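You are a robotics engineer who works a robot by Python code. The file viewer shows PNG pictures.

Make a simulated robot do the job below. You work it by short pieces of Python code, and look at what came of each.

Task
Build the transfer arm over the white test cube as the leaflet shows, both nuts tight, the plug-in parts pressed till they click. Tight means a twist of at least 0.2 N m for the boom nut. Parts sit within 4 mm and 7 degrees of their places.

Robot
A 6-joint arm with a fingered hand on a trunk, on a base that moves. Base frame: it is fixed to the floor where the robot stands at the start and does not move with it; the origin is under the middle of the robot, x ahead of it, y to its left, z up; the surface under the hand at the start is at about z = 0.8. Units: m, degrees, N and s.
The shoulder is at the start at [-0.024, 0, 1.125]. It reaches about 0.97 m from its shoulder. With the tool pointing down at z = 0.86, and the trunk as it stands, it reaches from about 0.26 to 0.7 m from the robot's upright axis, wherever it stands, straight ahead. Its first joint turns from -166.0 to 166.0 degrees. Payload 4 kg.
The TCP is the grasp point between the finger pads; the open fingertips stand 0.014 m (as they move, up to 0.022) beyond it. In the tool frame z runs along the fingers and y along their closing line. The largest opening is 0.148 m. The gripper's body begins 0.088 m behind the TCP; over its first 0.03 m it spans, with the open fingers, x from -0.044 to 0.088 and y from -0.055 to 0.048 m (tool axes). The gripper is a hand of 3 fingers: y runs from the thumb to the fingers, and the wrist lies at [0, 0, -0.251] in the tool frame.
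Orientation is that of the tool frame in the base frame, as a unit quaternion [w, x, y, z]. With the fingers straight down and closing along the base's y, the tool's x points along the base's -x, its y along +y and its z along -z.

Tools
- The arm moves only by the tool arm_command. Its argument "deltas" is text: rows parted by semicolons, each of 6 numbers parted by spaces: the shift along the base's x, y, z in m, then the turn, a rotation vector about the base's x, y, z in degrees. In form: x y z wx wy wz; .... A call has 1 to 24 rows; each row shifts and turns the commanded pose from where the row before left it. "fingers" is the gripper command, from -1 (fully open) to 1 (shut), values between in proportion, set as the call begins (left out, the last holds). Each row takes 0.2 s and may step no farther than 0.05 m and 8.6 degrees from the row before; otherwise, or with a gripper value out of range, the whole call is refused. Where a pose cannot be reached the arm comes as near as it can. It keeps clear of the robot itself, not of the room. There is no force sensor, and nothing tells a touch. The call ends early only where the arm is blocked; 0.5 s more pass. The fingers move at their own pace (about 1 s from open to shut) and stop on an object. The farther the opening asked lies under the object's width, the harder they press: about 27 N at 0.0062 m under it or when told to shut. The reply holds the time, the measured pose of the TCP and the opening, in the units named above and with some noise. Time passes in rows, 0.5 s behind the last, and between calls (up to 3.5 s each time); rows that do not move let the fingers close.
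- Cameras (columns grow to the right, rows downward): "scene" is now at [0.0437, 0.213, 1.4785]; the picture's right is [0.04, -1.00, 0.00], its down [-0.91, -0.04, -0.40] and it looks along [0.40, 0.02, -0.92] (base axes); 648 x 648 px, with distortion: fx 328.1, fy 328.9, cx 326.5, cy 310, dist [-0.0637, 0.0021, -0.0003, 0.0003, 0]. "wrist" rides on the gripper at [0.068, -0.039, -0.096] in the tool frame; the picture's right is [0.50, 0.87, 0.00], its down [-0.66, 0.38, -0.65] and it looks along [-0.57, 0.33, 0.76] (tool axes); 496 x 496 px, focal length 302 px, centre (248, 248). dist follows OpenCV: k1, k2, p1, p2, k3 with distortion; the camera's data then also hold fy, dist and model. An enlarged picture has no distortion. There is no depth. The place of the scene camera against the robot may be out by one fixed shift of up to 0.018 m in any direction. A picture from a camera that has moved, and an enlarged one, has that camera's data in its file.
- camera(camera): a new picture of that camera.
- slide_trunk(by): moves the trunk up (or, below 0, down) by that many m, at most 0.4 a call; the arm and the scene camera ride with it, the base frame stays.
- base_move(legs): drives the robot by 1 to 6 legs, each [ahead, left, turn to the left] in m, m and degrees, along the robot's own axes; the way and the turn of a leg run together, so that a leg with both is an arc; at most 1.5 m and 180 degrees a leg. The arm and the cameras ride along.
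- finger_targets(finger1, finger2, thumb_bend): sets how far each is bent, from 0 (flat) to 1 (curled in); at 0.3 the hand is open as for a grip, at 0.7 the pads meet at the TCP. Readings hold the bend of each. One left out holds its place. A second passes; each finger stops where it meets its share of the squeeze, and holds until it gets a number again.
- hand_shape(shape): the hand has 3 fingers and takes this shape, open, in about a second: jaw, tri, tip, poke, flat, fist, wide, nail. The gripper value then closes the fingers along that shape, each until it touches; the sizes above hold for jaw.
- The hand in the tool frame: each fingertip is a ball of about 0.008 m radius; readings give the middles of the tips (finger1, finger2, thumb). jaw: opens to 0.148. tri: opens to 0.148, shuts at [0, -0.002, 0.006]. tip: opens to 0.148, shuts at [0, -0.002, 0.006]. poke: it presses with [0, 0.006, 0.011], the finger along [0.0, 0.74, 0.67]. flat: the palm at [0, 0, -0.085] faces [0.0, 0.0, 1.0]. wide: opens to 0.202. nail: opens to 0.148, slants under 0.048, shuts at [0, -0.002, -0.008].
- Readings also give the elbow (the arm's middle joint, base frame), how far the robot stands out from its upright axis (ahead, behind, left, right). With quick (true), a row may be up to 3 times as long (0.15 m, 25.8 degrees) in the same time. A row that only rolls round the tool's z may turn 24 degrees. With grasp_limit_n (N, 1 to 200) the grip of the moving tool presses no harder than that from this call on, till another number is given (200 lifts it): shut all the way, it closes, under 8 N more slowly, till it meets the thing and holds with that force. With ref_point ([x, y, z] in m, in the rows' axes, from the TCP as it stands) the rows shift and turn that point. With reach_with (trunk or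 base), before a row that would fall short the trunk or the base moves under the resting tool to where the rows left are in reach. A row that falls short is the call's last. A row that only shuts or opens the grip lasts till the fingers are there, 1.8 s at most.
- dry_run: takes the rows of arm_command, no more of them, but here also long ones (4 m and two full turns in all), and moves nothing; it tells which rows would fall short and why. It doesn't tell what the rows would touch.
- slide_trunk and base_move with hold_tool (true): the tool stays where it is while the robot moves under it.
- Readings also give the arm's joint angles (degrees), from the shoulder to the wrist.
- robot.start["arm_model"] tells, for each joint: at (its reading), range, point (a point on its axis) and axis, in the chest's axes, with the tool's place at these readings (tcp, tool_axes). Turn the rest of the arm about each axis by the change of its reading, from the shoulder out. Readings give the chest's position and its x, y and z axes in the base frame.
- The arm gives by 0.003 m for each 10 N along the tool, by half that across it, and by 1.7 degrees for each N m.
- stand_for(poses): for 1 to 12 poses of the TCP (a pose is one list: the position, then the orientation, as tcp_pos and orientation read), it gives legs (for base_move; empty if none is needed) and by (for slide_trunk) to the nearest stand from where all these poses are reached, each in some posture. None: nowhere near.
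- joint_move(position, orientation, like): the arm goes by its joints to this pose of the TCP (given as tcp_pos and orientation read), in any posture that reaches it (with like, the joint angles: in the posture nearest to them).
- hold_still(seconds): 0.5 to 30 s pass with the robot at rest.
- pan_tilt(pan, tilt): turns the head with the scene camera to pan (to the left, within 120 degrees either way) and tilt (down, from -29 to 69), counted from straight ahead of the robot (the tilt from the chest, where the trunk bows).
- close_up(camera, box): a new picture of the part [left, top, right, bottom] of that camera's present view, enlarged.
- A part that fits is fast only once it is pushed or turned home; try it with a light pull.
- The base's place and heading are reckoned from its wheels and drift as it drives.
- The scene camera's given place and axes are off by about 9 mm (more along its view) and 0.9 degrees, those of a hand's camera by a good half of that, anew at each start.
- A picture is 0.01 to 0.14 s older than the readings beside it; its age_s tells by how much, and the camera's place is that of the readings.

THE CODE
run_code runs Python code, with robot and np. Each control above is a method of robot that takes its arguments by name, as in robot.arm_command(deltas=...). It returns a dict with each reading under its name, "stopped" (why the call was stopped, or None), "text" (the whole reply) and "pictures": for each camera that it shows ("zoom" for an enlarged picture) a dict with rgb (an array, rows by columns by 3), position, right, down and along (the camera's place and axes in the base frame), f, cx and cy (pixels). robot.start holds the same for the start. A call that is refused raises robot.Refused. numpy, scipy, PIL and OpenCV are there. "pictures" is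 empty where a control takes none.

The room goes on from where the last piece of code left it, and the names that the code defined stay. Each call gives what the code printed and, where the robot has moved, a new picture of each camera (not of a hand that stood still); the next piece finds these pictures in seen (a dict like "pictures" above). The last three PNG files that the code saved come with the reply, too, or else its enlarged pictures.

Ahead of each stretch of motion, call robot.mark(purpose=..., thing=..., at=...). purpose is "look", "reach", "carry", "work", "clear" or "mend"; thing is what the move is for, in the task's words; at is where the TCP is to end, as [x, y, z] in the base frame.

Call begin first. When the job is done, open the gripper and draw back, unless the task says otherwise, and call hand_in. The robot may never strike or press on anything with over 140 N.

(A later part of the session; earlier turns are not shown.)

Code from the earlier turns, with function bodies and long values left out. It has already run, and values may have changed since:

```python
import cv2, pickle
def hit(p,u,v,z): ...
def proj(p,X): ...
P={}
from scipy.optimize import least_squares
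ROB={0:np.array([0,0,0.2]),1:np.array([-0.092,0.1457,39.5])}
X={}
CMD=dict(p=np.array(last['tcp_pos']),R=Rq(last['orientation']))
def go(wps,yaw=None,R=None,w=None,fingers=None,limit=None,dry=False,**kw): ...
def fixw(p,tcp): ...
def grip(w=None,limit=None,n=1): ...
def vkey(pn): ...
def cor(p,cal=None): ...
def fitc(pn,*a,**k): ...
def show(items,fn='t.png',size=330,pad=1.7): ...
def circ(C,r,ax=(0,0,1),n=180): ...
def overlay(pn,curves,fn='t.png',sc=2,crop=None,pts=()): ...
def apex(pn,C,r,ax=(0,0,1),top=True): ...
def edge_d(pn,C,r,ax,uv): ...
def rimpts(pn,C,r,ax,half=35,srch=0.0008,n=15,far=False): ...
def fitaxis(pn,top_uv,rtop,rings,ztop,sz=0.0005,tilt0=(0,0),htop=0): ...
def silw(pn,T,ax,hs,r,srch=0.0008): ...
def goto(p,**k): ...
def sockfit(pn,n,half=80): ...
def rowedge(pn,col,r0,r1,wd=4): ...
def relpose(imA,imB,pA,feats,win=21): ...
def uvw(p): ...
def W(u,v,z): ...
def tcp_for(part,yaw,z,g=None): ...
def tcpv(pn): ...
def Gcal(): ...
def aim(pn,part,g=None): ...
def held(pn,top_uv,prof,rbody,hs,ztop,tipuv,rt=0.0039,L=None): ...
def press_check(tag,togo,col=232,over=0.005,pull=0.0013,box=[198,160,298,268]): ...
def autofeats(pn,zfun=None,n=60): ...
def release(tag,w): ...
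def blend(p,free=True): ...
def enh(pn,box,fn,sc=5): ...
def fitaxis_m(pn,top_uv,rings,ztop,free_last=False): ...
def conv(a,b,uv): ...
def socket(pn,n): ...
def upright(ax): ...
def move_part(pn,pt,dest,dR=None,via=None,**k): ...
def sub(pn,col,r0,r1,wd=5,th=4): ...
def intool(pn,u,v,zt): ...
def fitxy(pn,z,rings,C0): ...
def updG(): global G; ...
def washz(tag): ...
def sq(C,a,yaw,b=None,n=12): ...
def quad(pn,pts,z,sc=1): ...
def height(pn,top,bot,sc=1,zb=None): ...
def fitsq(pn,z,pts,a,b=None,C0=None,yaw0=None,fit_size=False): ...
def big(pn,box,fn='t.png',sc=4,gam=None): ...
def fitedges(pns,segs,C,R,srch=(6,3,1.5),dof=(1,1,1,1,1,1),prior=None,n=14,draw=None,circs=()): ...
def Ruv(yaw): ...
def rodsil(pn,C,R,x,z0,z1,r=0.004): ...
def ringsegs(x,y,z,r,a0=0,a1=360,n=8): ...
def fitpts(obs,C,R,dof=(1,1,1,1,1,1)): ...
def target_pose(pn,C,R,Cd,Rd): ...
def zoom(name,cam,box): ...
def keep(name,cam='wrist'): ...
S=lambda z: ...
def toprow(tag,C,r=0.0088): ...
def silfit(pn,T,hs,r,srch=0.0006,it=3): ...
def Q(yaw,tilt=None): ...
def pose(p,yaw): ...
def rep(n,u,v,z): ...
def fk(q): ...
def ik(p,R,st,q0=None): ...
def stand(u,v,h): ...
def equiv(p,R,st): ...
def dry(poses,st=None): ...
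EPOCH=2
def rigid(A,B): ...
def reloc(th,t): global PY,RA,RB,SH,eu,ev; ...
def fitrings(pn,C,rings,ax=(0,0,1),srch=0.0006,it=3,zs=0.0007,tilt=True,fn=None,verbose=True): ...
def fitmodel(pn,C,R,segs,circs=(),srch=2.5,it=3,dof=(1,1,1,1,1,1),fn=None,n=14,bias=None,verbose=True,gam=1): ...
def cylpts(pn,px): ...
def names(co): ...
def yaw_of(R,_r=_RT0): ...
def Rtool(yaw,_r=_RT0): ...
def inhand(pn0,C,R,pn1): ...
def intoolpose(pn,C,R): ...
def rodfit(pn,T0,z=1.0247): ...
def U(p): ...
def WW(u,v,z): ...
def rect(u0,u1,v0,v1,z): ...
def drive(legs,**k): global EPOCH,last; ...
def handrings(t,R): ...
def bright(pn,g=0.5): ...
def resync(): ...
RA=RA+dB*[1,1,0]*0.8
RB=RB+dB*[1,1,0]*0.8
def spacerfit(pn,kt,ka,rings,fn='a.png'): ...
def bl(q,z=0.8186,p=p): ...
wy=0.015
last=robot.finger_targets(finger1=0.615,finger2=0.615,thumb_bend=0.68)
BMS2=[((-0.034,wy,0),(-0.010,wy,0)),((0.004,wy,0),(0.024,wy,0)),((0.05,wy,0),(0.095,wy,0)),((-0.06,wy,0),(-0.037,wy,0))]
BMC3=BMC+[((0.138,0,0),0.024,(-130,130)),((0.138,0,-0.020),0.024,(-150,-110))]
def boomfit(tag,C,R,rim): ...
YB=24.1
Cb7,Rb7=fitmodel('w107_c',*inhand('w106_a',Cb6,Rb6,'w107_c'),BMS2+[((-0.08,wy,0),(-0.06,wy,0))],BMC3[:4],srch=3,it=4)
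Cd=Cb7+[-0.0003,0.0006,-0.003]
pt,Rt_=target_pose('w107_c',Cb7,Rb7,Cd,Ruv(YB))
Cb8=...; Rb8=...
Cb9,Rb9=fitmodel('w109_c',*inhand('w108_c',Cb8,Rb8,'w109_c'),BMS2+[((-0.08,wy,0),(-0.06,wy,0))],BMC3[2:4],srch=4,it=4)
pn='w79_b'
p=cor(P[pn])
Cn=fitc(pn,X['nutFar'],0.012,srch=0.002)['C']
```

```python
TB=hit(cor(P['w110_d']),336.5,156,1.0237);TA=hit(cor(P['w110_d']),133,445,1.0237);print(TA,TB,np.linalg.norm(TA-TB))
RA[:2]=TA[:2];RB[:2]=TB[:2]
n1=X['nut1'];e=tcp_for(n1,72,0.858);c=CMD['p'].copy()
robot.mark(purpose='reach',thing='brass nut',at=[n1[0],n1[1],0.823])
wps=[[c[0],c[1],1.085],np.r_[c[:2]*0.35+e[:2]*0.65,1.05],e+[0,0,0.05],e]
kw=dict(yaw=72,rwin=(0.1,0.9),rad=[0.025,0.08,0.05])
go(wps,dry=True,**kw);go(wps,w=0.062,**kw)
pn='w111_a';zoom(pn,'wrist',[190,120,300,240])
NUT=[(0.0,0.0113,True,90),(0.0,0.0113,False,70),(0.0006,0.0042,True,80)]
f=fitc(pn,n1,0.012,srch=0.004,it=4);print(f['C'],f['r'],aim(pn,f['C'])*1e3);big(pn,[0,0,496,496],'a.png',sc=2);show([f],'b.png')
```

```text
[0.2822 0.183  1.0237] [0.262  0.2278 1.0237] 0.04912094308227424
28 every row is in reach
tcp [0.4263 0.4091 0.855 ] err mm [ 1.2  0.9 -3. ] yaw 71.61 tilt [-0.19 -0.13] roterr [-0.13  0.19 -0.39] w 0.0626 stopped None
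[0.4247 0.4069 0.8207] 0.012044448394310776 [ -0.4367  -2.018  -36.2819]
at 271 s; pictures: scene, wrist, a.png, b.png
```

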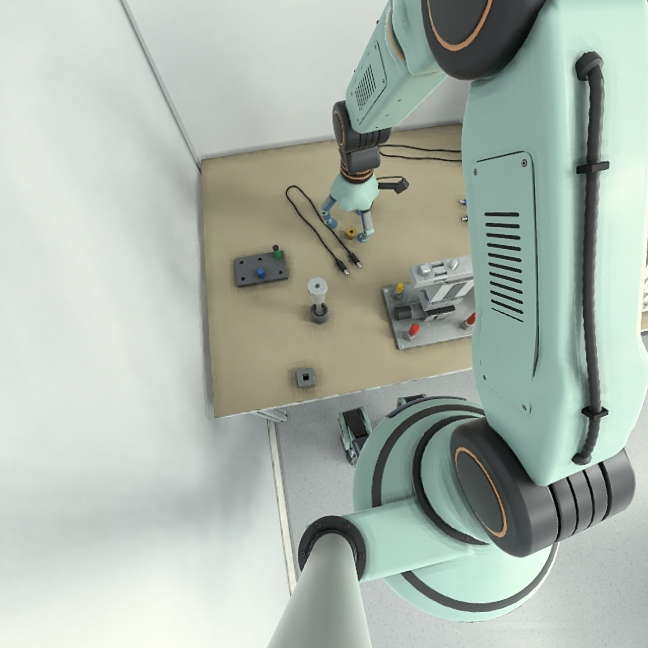

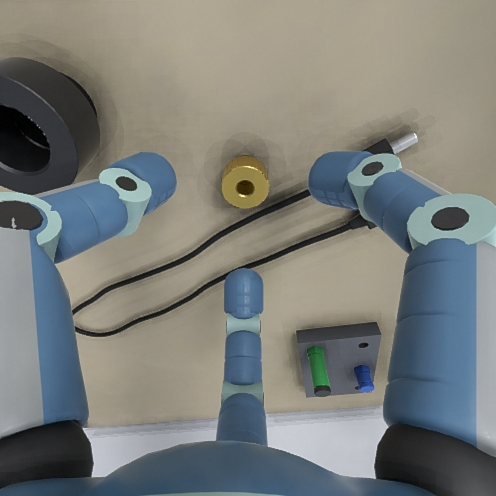

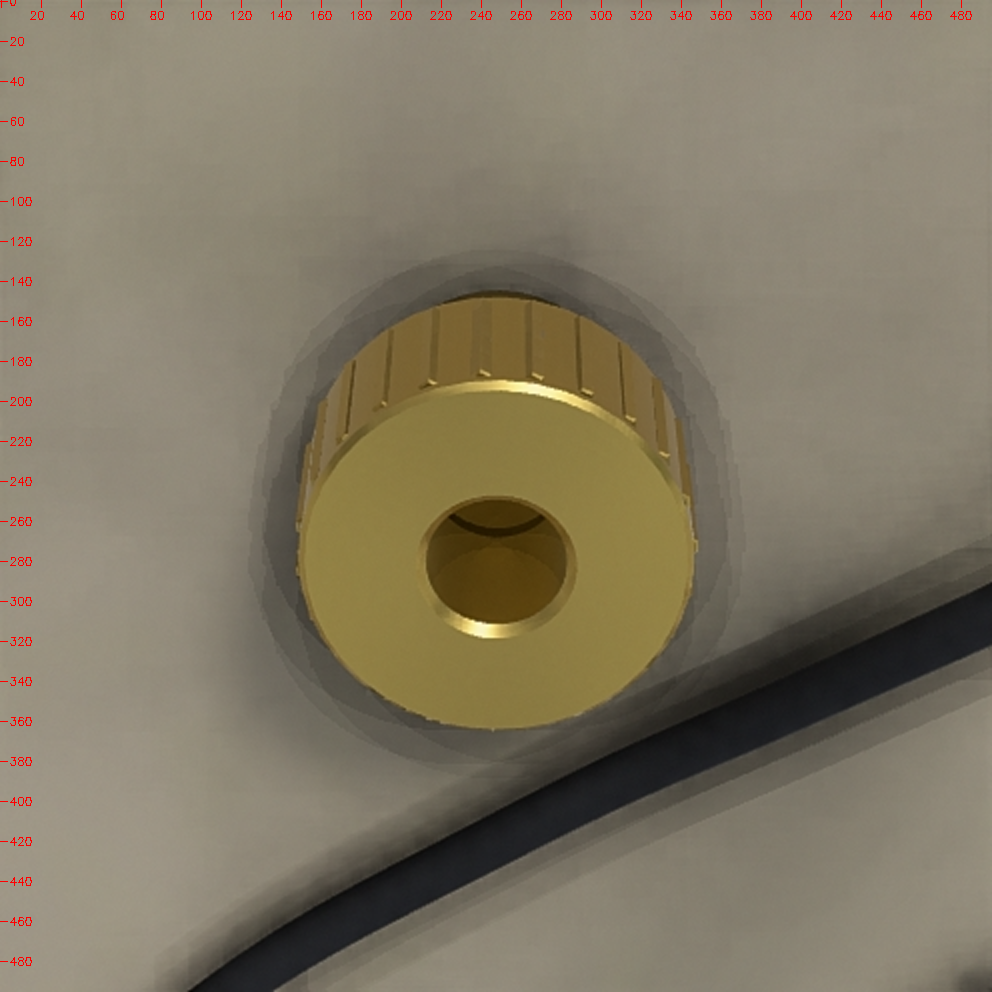

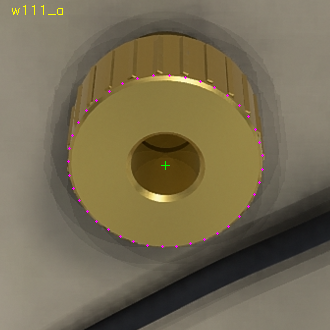

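```python
NUT=[(0.0006,0.012,True,70),(0.0,0.0114,False,60),(0.0006,0.0042,True,80),(0.012,0.012,False,45)]
Cn,_=fitrings(pn,f['C'],NUT,tilt=False,zs=0.002,fn='b.png',srch=0.0006)
d=aim(pn,Cn);print(d*1e3);c=CMD['p']+[d[0],d[1],0]
go([c+[0,0,-0.012],c+[0,0,d[2]+0.0012]],vmax=0.009,v0=0.005,v1=0.004,rad=0.005,w=0.036)
grip(limit=14)
BOXN=[185,150,300,265]
zoom('w112_a','wrist',BOXN);big('w112_a',[0,0,496,496],'a.png',sc=2)
```

```text
C [0.4247 0.407  0.8214] tilt [ 0. -0.] mad px 0.33 bottom [0.4247 0.407  0.8094]
[ -0.44    -1.9843 -35.6145]
tcp [0.4245 0.4067 0.8208] err mm [-0.1  0.5 -2.8] yaw 72.18 tilt [-0.19 -0.14] roterr [-0.13  0.19  0.18] w 0.0363 stopped None
tcp [0.4244 0.4067 0.8208] err mm [-0.2  0.5 -2.8] yaw 72.18 tilt [-0.19 -0.14] roterr [-0.13  0.19  0.18] w 0.0216 stopped None
tips [[0.0142, 0.0079, 0.0047], [-0.0152, 0.009, 0.0046], [0.0, -0.0176, 0.0049]] bend [0.66, 0.65, 0.64]
at 274 s; pictures: scene, wrist, b.png, a.png
```

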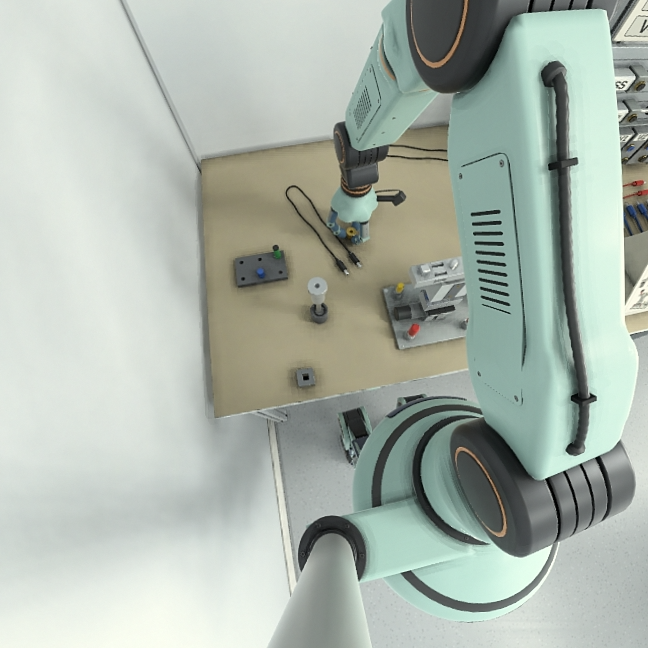

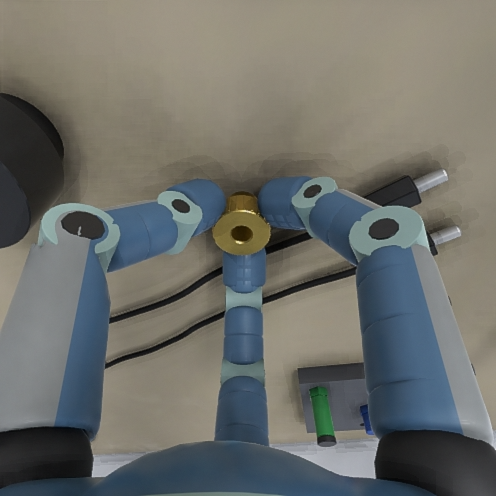

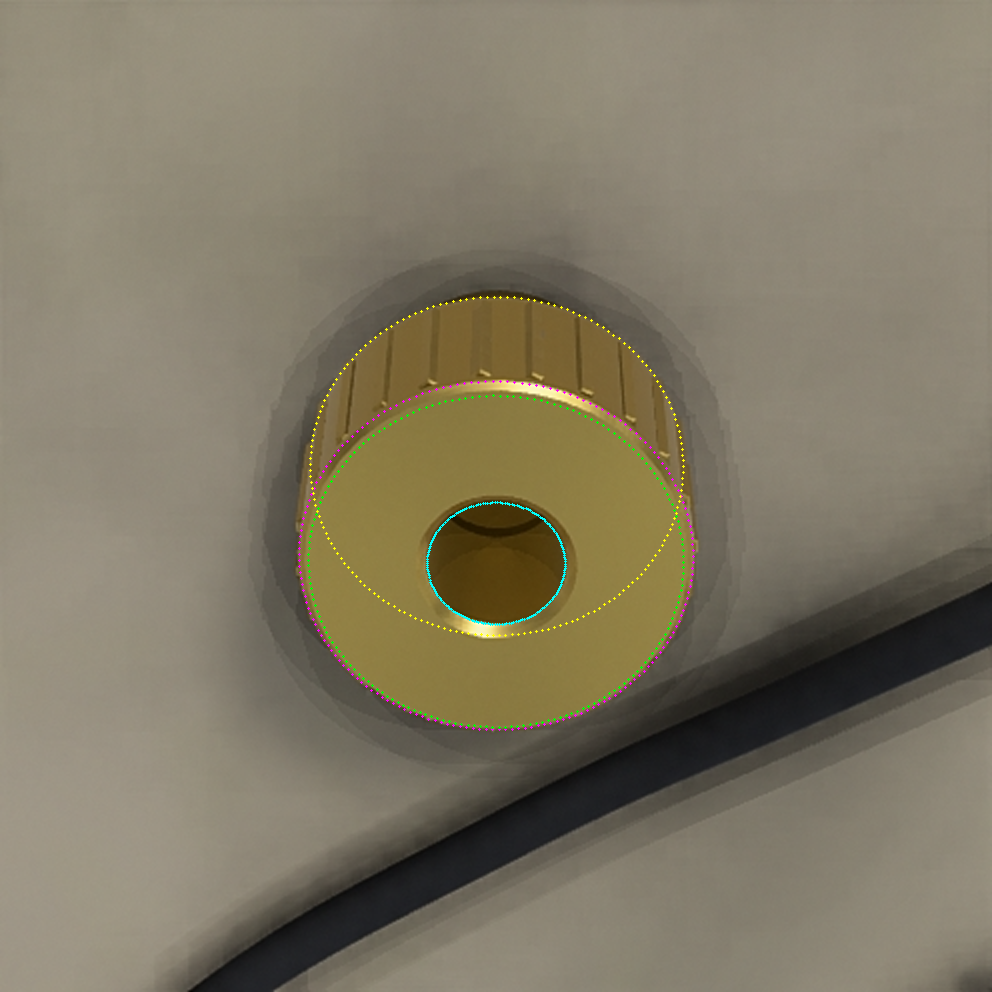

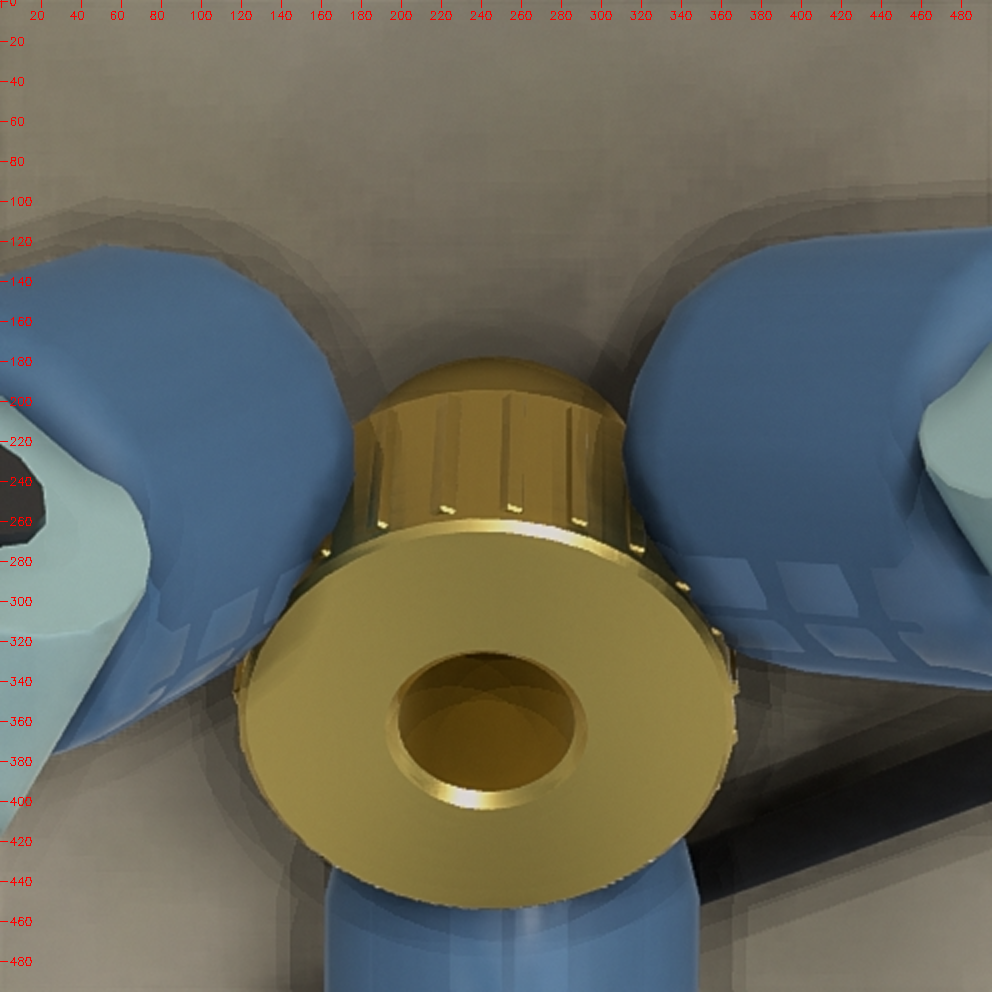

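```python
pn='w112_a'
NUTH=[(0.0006,0.012,True,110),(0.0,0.0114,False,45),(0.0006,0.0042,True,80),(0.012,0.012,False,22)]
Cn1,an1=fitrings(pn,hit(cor(P[pn]),243,364,tcpv(pn)[2]-0.001),NUTH,zs=0.002,srch=0.0005)
Cn1,an1=fitrings(pn,Cn1,NUTH,zs=0.002,srch=0.0004,tilt=False)
e_=rimpts(pn,Cn1-[0,0,0.022],0.008,(0,0,1),half=35,srch=0.001);s_=least_squares(lambda x:edge_d(pn,Cn1-[0,0,x[0]],x[1],(0,0,1),e_),[0.022,0.008],x_scale=1e-3,loss='cauchy');print(s_.x,np.round(s_.fun,1))
NH=least_squares(lambda x:edge_d(pn,Cn1-[0,0,x[0]],0.008,(0,0,1),e_),[0.022],x_scale=1e-3,loss='cauchy').x[0];print(NH)
NUTH=NUTH+[(NH,0.008,False,35)]
nt=P[pn]['Rt'].inv().apply(Cn1-tcpv(pn));na=P[pn]['Rt'].inv().apply([0,0,1.]);print(nt*1e3)
print(ik([RB[0],RB[1],1.05],Rtool(88),ROB[EPOCH]))
robot.mark(purpose='carry',thing='brass nut',at=[RB[0],RB[1],1.045])
end=tcp_for(RB,88,1.0237+0.011+0.022+nt[2]+0.001,g=np.r_[nt[:2],0])
c=CMD['p'].copy();dirn=(c-end)[:2]/np.linalg.norm((c-end)[:2])
wps=[[c[0],c[1],0.90],np.r_[end[:2]+0.12*dirn,1.085],np.r_[end[:2],1.085],end]
kw=dict(yaw=88,rad=[0.05,0.06,0.025],v0=0.008,acc=0.01)
go(wps,dry=True,**kw);go(wps,**kw);print(last['joint angles'],last["joints allow a turn about the tool's z of"])
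pn='w113_a';zoom(pn,'wrist',BOXN)
def nutfit(pn,fn='a.png',rings=None,zs=0.001):
    Rt=P[pn]['Rt'];c_,a_=fitrings(pn,tcpv(pn)+Rt.apply(nt),rings or NUTH,ax=Rt.apply(na),zs=zs,fn=fn,srch=0.0006,it=4)
    print('in tool',np.round(Rt.inv().apply(c_-tcpv(pn))*1e3,2),np.round(np.degrees(Rt.inv().apply(a_)[:2]),2));return c_,a_
Cn2,an2=nutfit(pn)
zoom('w113_b','wrist',[170,60,320,210]);big('w113_b',[0,0,496,496],'b.png',sc=2)
```

```text
C [0.4249 0.4068 0.822 ] tilt [ 0.86 -1.83] mad px 0.32 bottom [0.4248 0.4072 0.81  ]
C [0.4249 0.4069 0.8221] tilt [ 0. -0.] mad px 0.46 bottom [0.4249 0.4069 0.8101]
[0.022 0.008] [ 0.3  0.3  0.6  0.3  0.6  0.   0.3 -0.3  0.  -0.3 -0.3 -0.3 -0.3 -0.3 -0.3]
0.021879583871444903
[-0.4423 -0.1417  0.3617]
(array([  13.7,  -13. ,    0. ,  137.1,    2.4,   48.5, -169.2]), 0.0, array([-0.018,  0.183,  1.501]))
14 every row is in reach
tcp [0.2615 0.2264 1.0563] err mm [-0.4 -1.  -1.8] yaw 87.81 tilt [-0.09 -0.4 ] roterr [-0.4   0.09 -0.19] w 0.0217 stopped None
[12.9, -14.3, 0.0, 137.1, 1.7, 50.0, -168.0] [340.0, 0.0]
C [0.2623 0.2272 1.058 ] tilt [ 1.14 -0.6 ] mad px 0.4 bottom [0.2619 0.2274 1.0361]
in tool [ 0.05 -0.77 -0.38] [ 1.04 -1.07]
at 277 s; pictures: scene, wrist, a.png, b.png
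```

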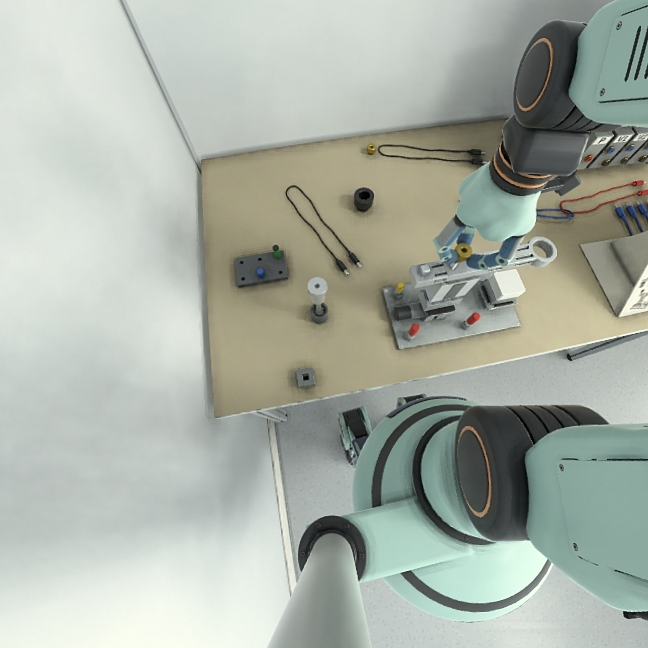

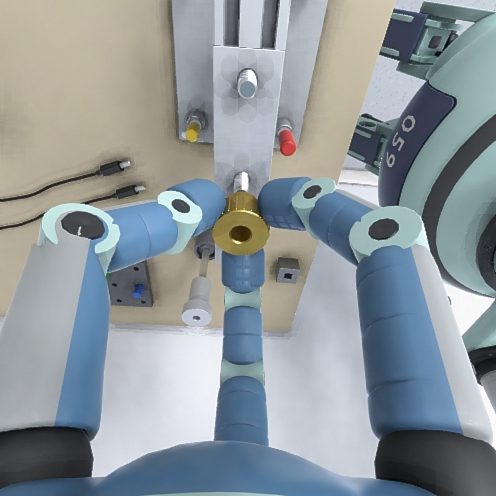

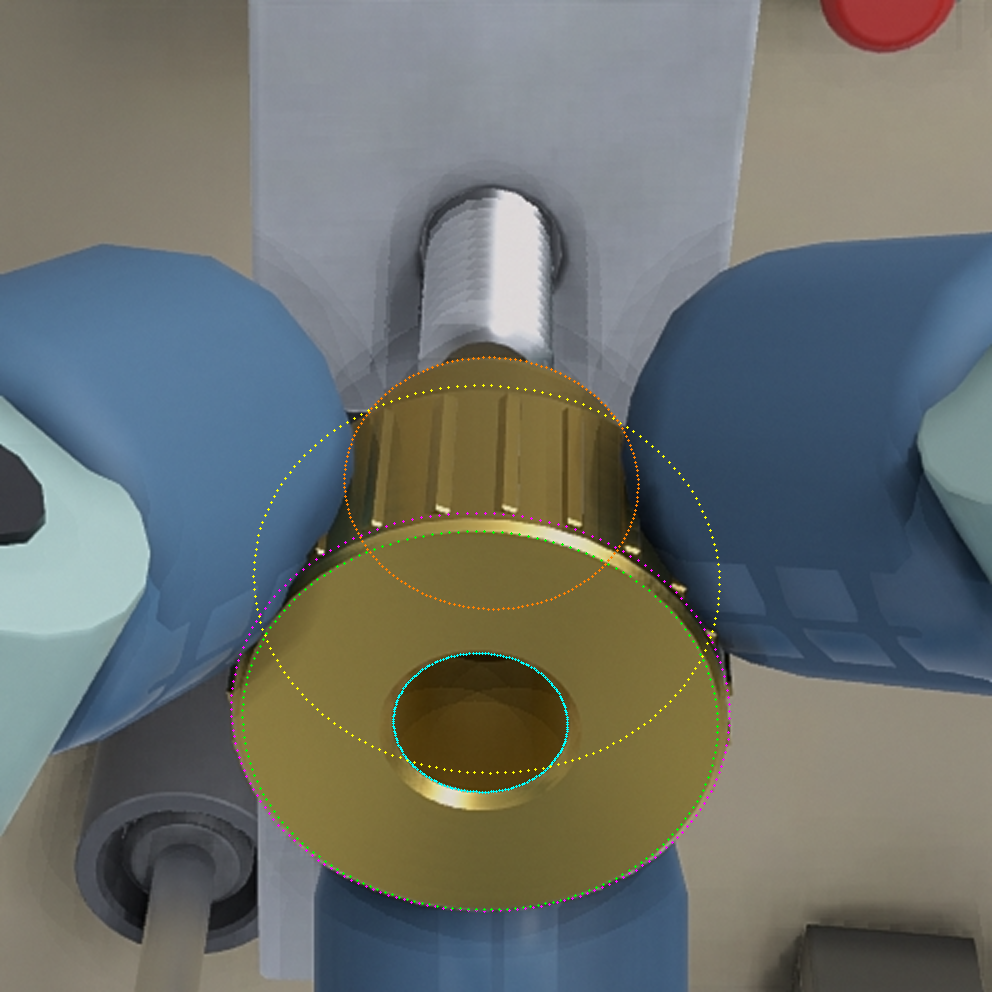

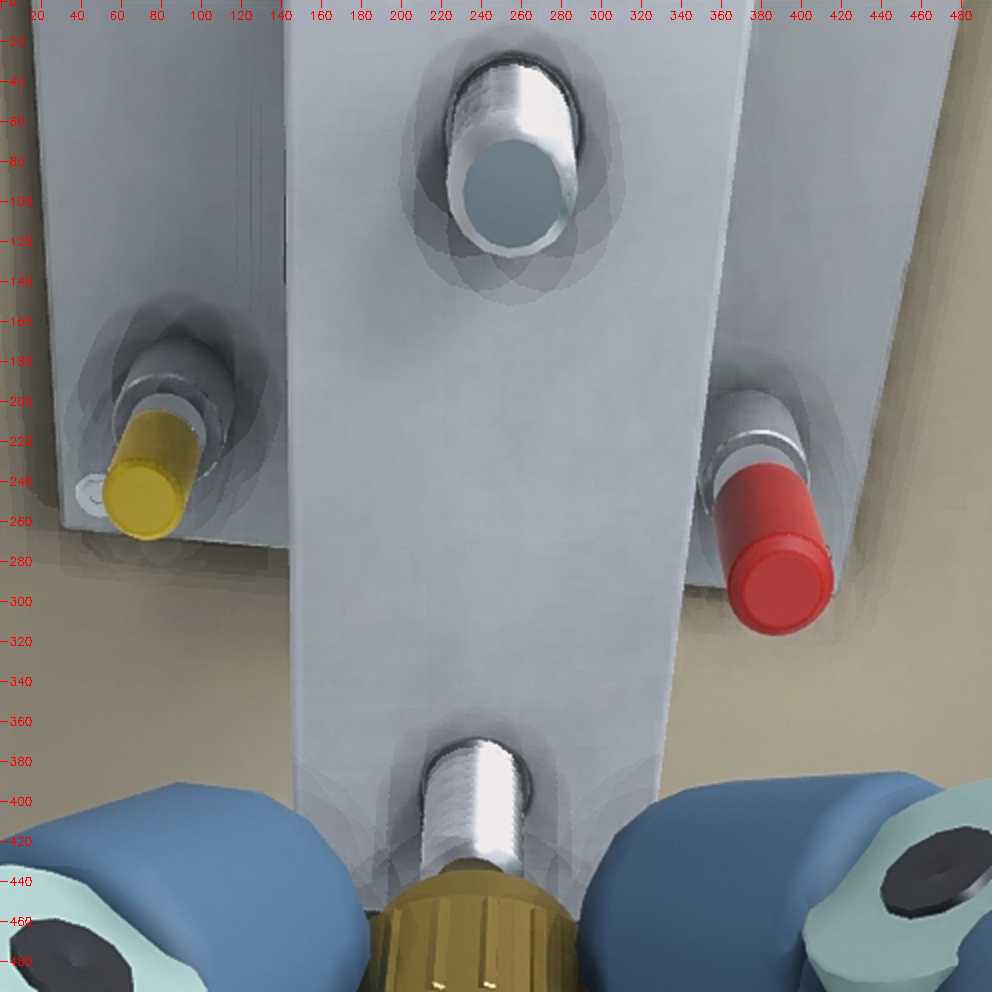

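```python
def tipfit(pn,T0,z,half=50,far=False):
    T=np.r_[T0[:2],z];rg=[(0,0.0031,False,half)]+([(0,0.0031,True,90)] if far else [])
    return fitrings(pn,T,rg,tilt=False,zs=0.00001,srch=0.0006,it=4,verbose=False)[0]
for z in(1.023,1.024,1.025):
    ta=tipfit('w113_b',hit(cor(P['w113_b']),256,97,z),z,90,True)
    tb=tipfit('w113_a',hit(cor(P['w113_a']),243,194,z),z,40)
    tb2,s=silfit('w113_a',tb,[0.004,0.007,0.010],0.004)
    print(z,ta,tb,tb2,'%.5f'%np.linalg.norm(ta-tb2),np.median(s))
overlay('w113_a',[circ(tb2,0.0031),circ(tb2-[0,0,0.016],0.0045)],'a.png',sc=3,crop=[170,60,320,260])
print('nut bottom',Cn2-an2*0.022)
```

```text
1.023 [0.2815 0.1847 1.023 ] [0.2616 0.2291 1.023 ] [0.2617 0.2292 1.023 ] 0.04872 3.79
1.024 [0.2816 0.1845 1.024 ] [0.2618 0.2286 1.024 ] [0.262  0.2287 1.024 ] 0.04833 3.7675
1.025 [0.2818 0.1844 1.025 ] [0.2621 0.2281 1.025 ] [0.2622 0.2282 1.025 ] 0.04796 3.7375000000000003
nut bottom [0.2619 0.2274 1.036 ]
at 277 s; pictures: a.png
```

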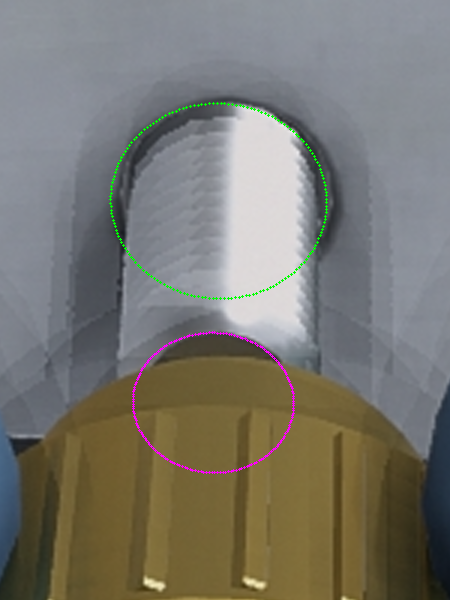

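```python
c=CMD['p']+[0.0003,0.0007,0]
go([c-[0,0,0.005],c-[0,0,0.014]],vmax=0.004,v0=0.004,v1=0.002,rad=0.003)
def nutlook(tag,fn='a.png'):
    zoom(tag+'_a','wrist',BOXN);zoom(tag+'_b','wrist',[170,60,320,230]);c_,a_=nutfit(tag+'_a',fn=fn)
    return c_,a_
Cn3,an3=nutlook('w114')
pn='w114_b';ta=tipfit(pn,ta,1.025,90,True)
print('rod A seen at',ta);big(pn,[0,0,496,496],'b.png',sc=2)
```

```text
tcp [0.261  0.2273 1.0425] err mm [-1.2 -0.8 -1.6] yaw 87.81 tilt [-0.17 -0.48] roterr [-0.48  0.17 -0.19] w 0.0217 stopped None
C [0.2626 0.228  1.0441] tilt [ 1.08 -0.11] mad px 0.39 bottom [0.2622 0.228  1.0223]
in tool [ 0.01 -0.75 -0.39] [ 0.57 -0.9 ]
rod A seen at [0.2816 0.1837 1.025 ]
at 278 s; pictures: scene, wrist, a.png, b.png
```

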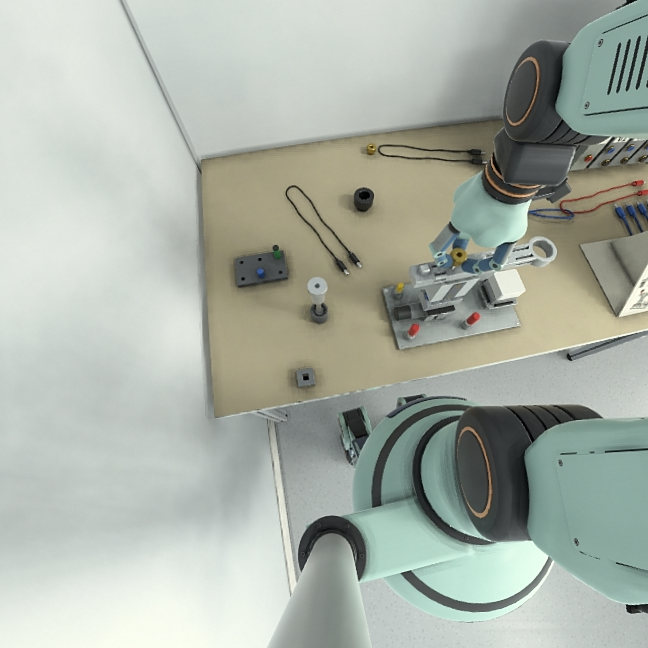

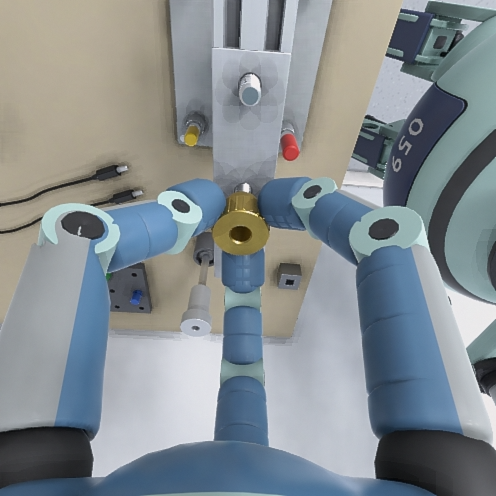

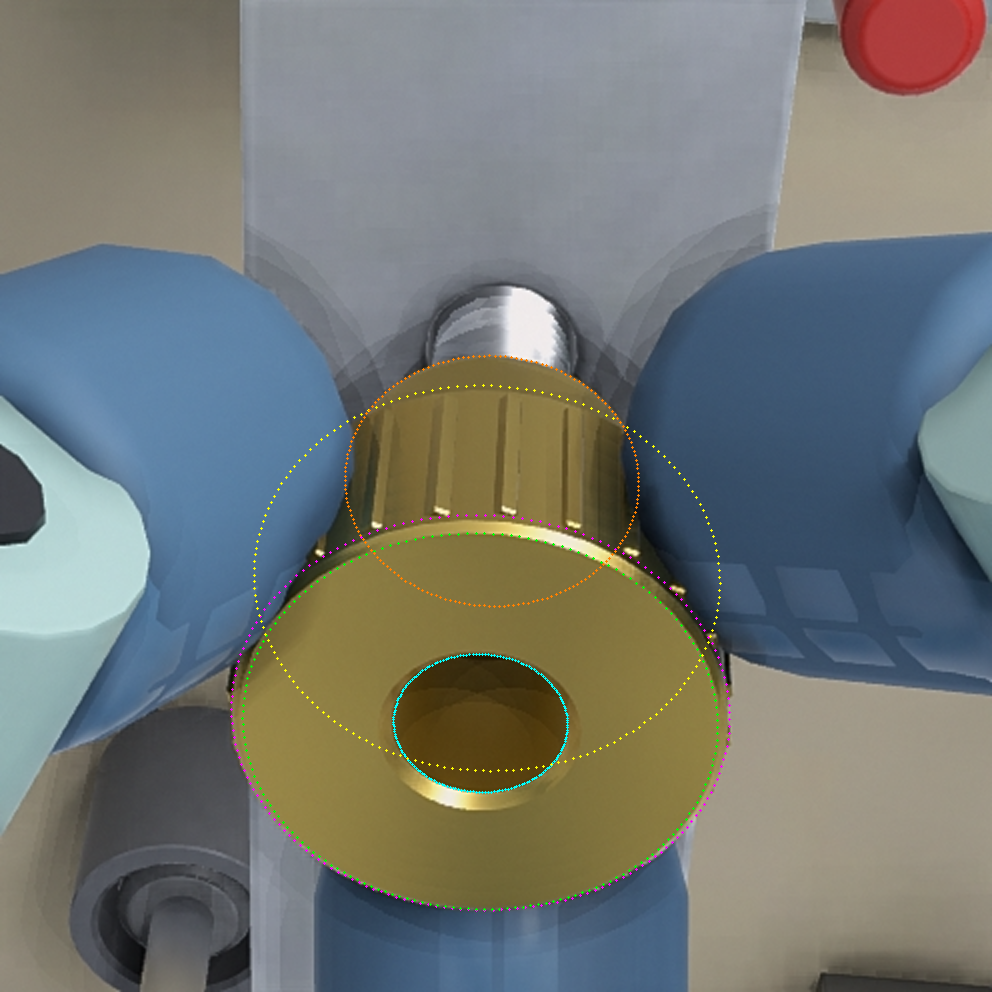

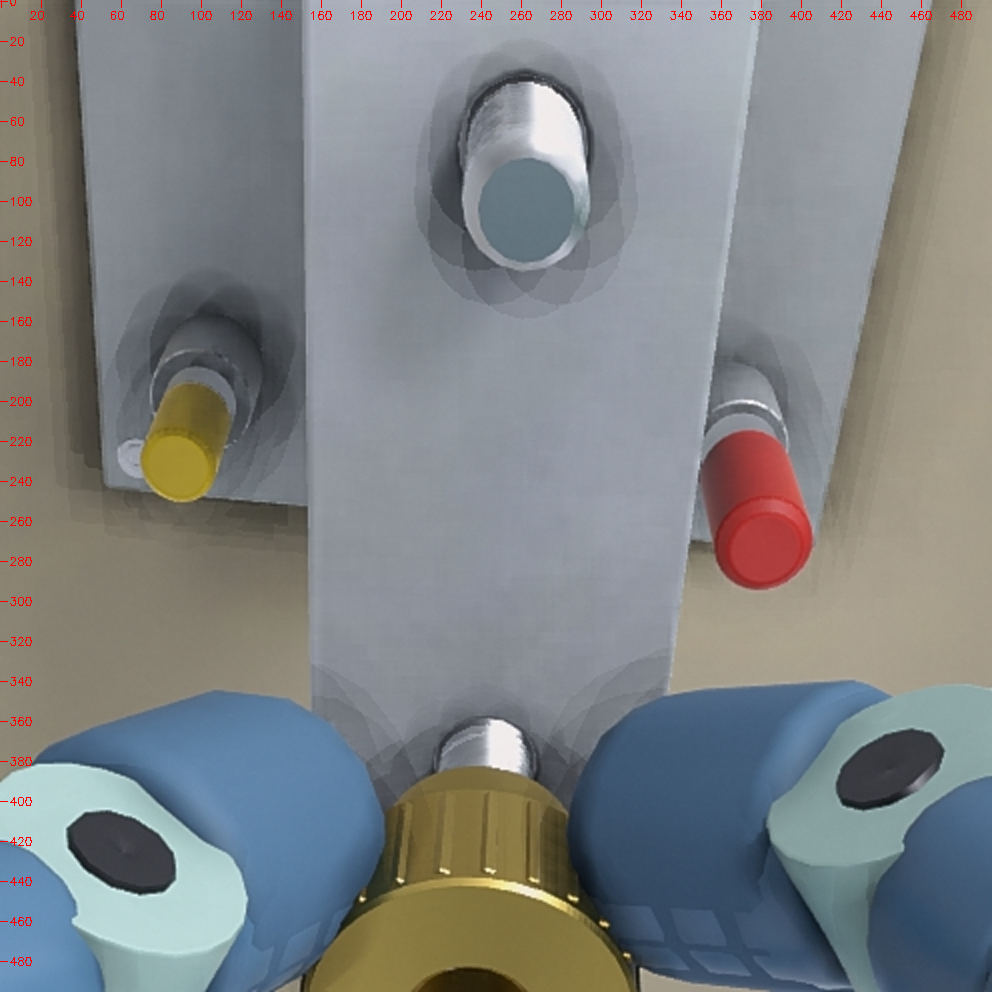

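```python
def gap(tag,c_,a_,T):
    """height of the nut's foot over the boom, from the near rim of the boom's hole"""
    pn=tag+'_a';B=c_-a_*0.022
    best=None
    for g0 in np.arange(0.003,0.016,0.0002):
        C=np.r_[B[:2],B[2]-g0];uv=proj(cor(P[pn]),circ(C,0.0047));i=uv[:,1].argmin();yield g0,uv[i]
def holeapex(tag,c_,a_,y):
    L=list(gap(tag,c_,a_,None));return np.interp(y,[q[1][1] for q in L][::-1],[q[0] for q in L][::-1])
print(sub('w114_a',250,130,175), holeapex('w114',Cn3,an3,142.5))
robot.mark(purpose='work',thing='brass nut',at=[RB[0],RB[1],1.032])
go([CMD['p']+[-0.0002,-0.0002,-0.004]],vmax=0.002,v0=0.002,v1=0.002)
Cn4,an4=nutlook('w115');print(sub('w115_a',250,130,190))
big('w115_a',[170,110,330,270],'b.png',sc=5)
```

```text
[(139.7, 17), (142.9, 34), (147.5, 20), (152.9, 12), (161.9, 7)] 0.013399181928982156
tcp [0.2614 0.2282 1.0389] err mm [-0.6  0.3 -1.2] yaw 87.81 tilt [-0.09 -0.4 ] roterr [-0.4   0.09 -0.19] w 0.021 stopped None
C [0.2623 0.2282 1.0398] tilt [0.48 0.01] mad px 0.35 bottom [0.2621 0.2282 1.0179]
in tool [-0.02 -0.53 -0.22] [ 0.34 -0.29]
[(151.2, 5), (160.1, 12), (163.2, 24), (168.5, 15), (177.0, 36)]
at 279 s; pictures: scene, wrist, a.png, b.png
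```

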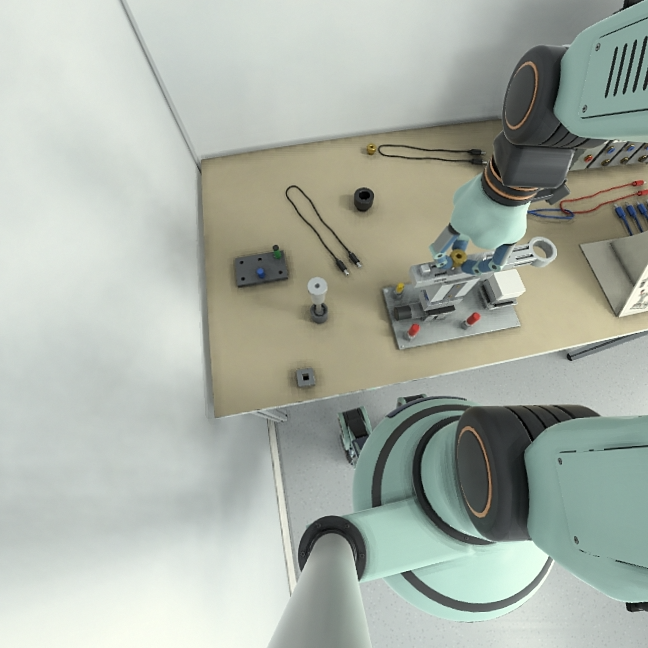

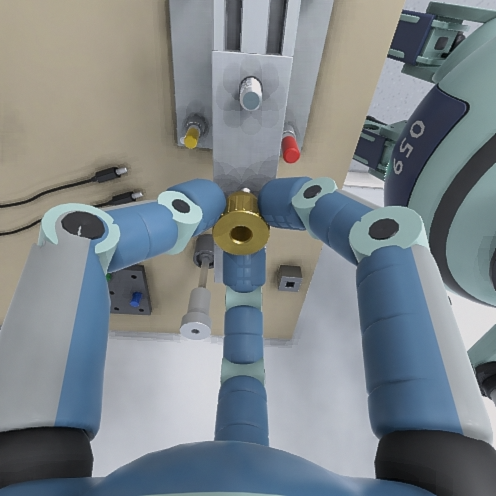

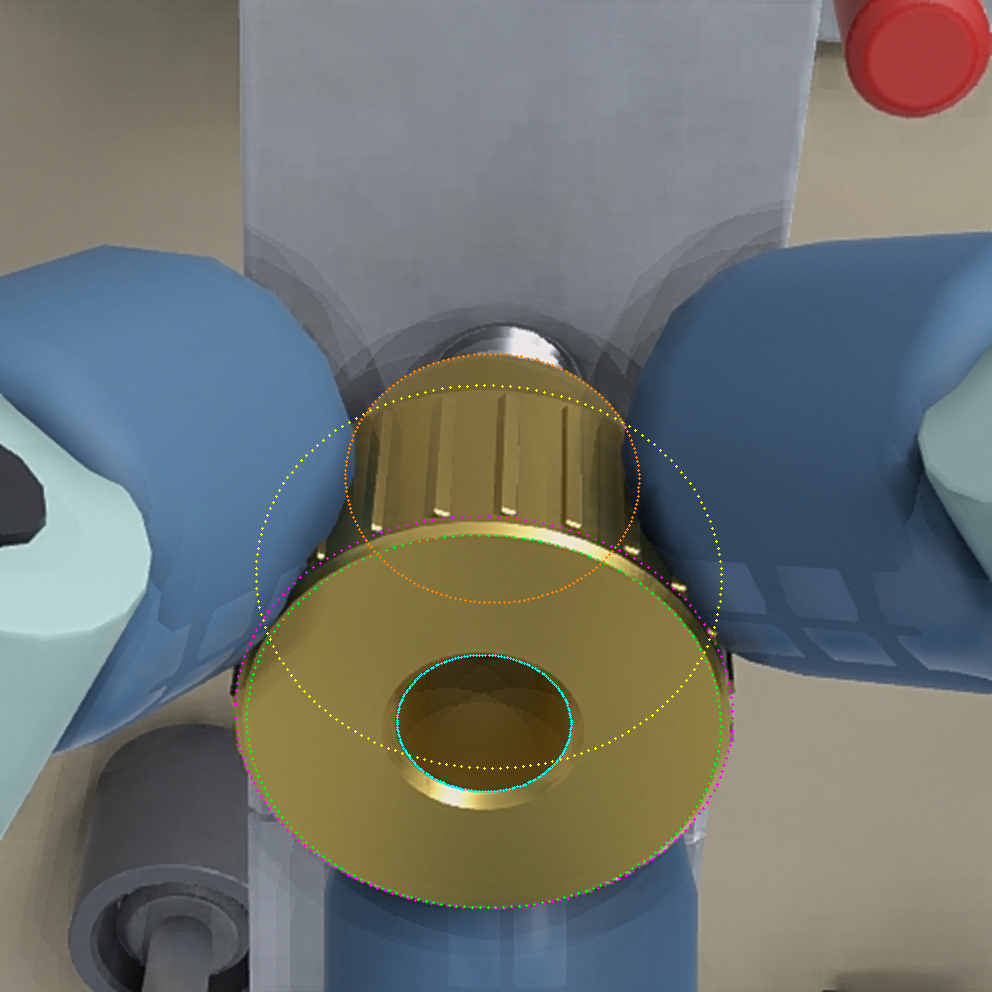

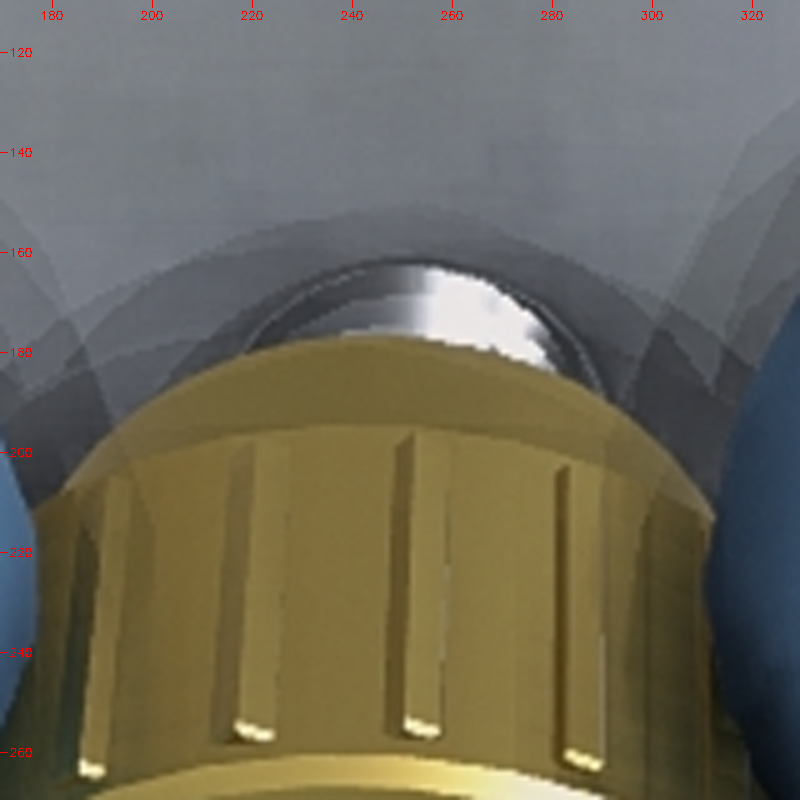

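```python
def boomlevel(pn,C,R):
    """boom's top seen along its length: both long edges and the other rod's hole"""
    return fitmodel(pn,C,R,[((-0.012,wy,0),(0.034,wy,0)),((-0.012,-wy,0),(0.034,-wy,0)),((0.0355,-0.012,0),(0.0355,0.012,0))],dof=(1,1,1,0,0,1),srch=3,it=4)
def track(pnA,pnB,box):
    A=cv2.cvtColor(P[pnA]['rgb'],cv2.COLOR_RGB2GRAY).astype(np.float32);B=cv2.cvtColor(P[pnB]['rgb'],cv2.COLOR_RGB2GRAY).astype(np.float32)
    t_=A[box[1]:box[3],box[0]:box[2]];m=cv2.matchTemplate(B,t_,cv2.TM_CCOEFF_NORMED);j,i=np.unravel_index(m.argmax(),m.shape)
    sx=0.5*(m[j,i-1]-m[j,i+1])/(m[j,i-1]-2*m[j,i]+m[j,i+1]);sy=0.5*(m[j-1,i]-m[j+1,i])/(m[j-1,i]-2*m[j,i]+m[j+1,i]);return round(i+sx-box[0],2),round(j+sy-box[1],2)
go([CMD['p']+[-0.0002,-0.0001,-0.004]],vmax=0.002,v0=0.002,v1=0.002)
Cn5,an5=nutlook('w116')
for a_,b_ in(('w114','w115'),('w115','w116')): print('boom edge/rod A moved px',track(a_+'_b',b_+'_b',[225,60,305,150]),'nut in hand',track(a_+'_a',b_+'_a',[185,315,300,415]))
big('w116_a',[170,110,330,270],'b.png',sc=5)
```

```text
tcp [0.2624 0.2282 1.0337] err mm [ 0.6  0.4 -2.4] yaw 87.81 tilt [-0.09 -0.4 ] roterr [-0.4   0.09 -0.19] w 0.021 stopped None
C [0.2622 0.2284 1.0353] tilt [-0.2  -0.08] mad px 0.41 bottom [0.2623 0.2284 1.0134]
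in tool [-0.4  -0.3   0.08] [0.53 0.31]
boom edge/rod A moved px (np.float64(2.68), np.float64(13.68)) nut in hand (np.float64(1.92), np.float64(-0.18))
boom edge/rod A moved px (np.float64(-4.31), np.float64(9.45)) nut in hand (np.float64(0.48), np.float64(0.77))
at 280 s; pictures: scene, wrist, a.png, b.png
```

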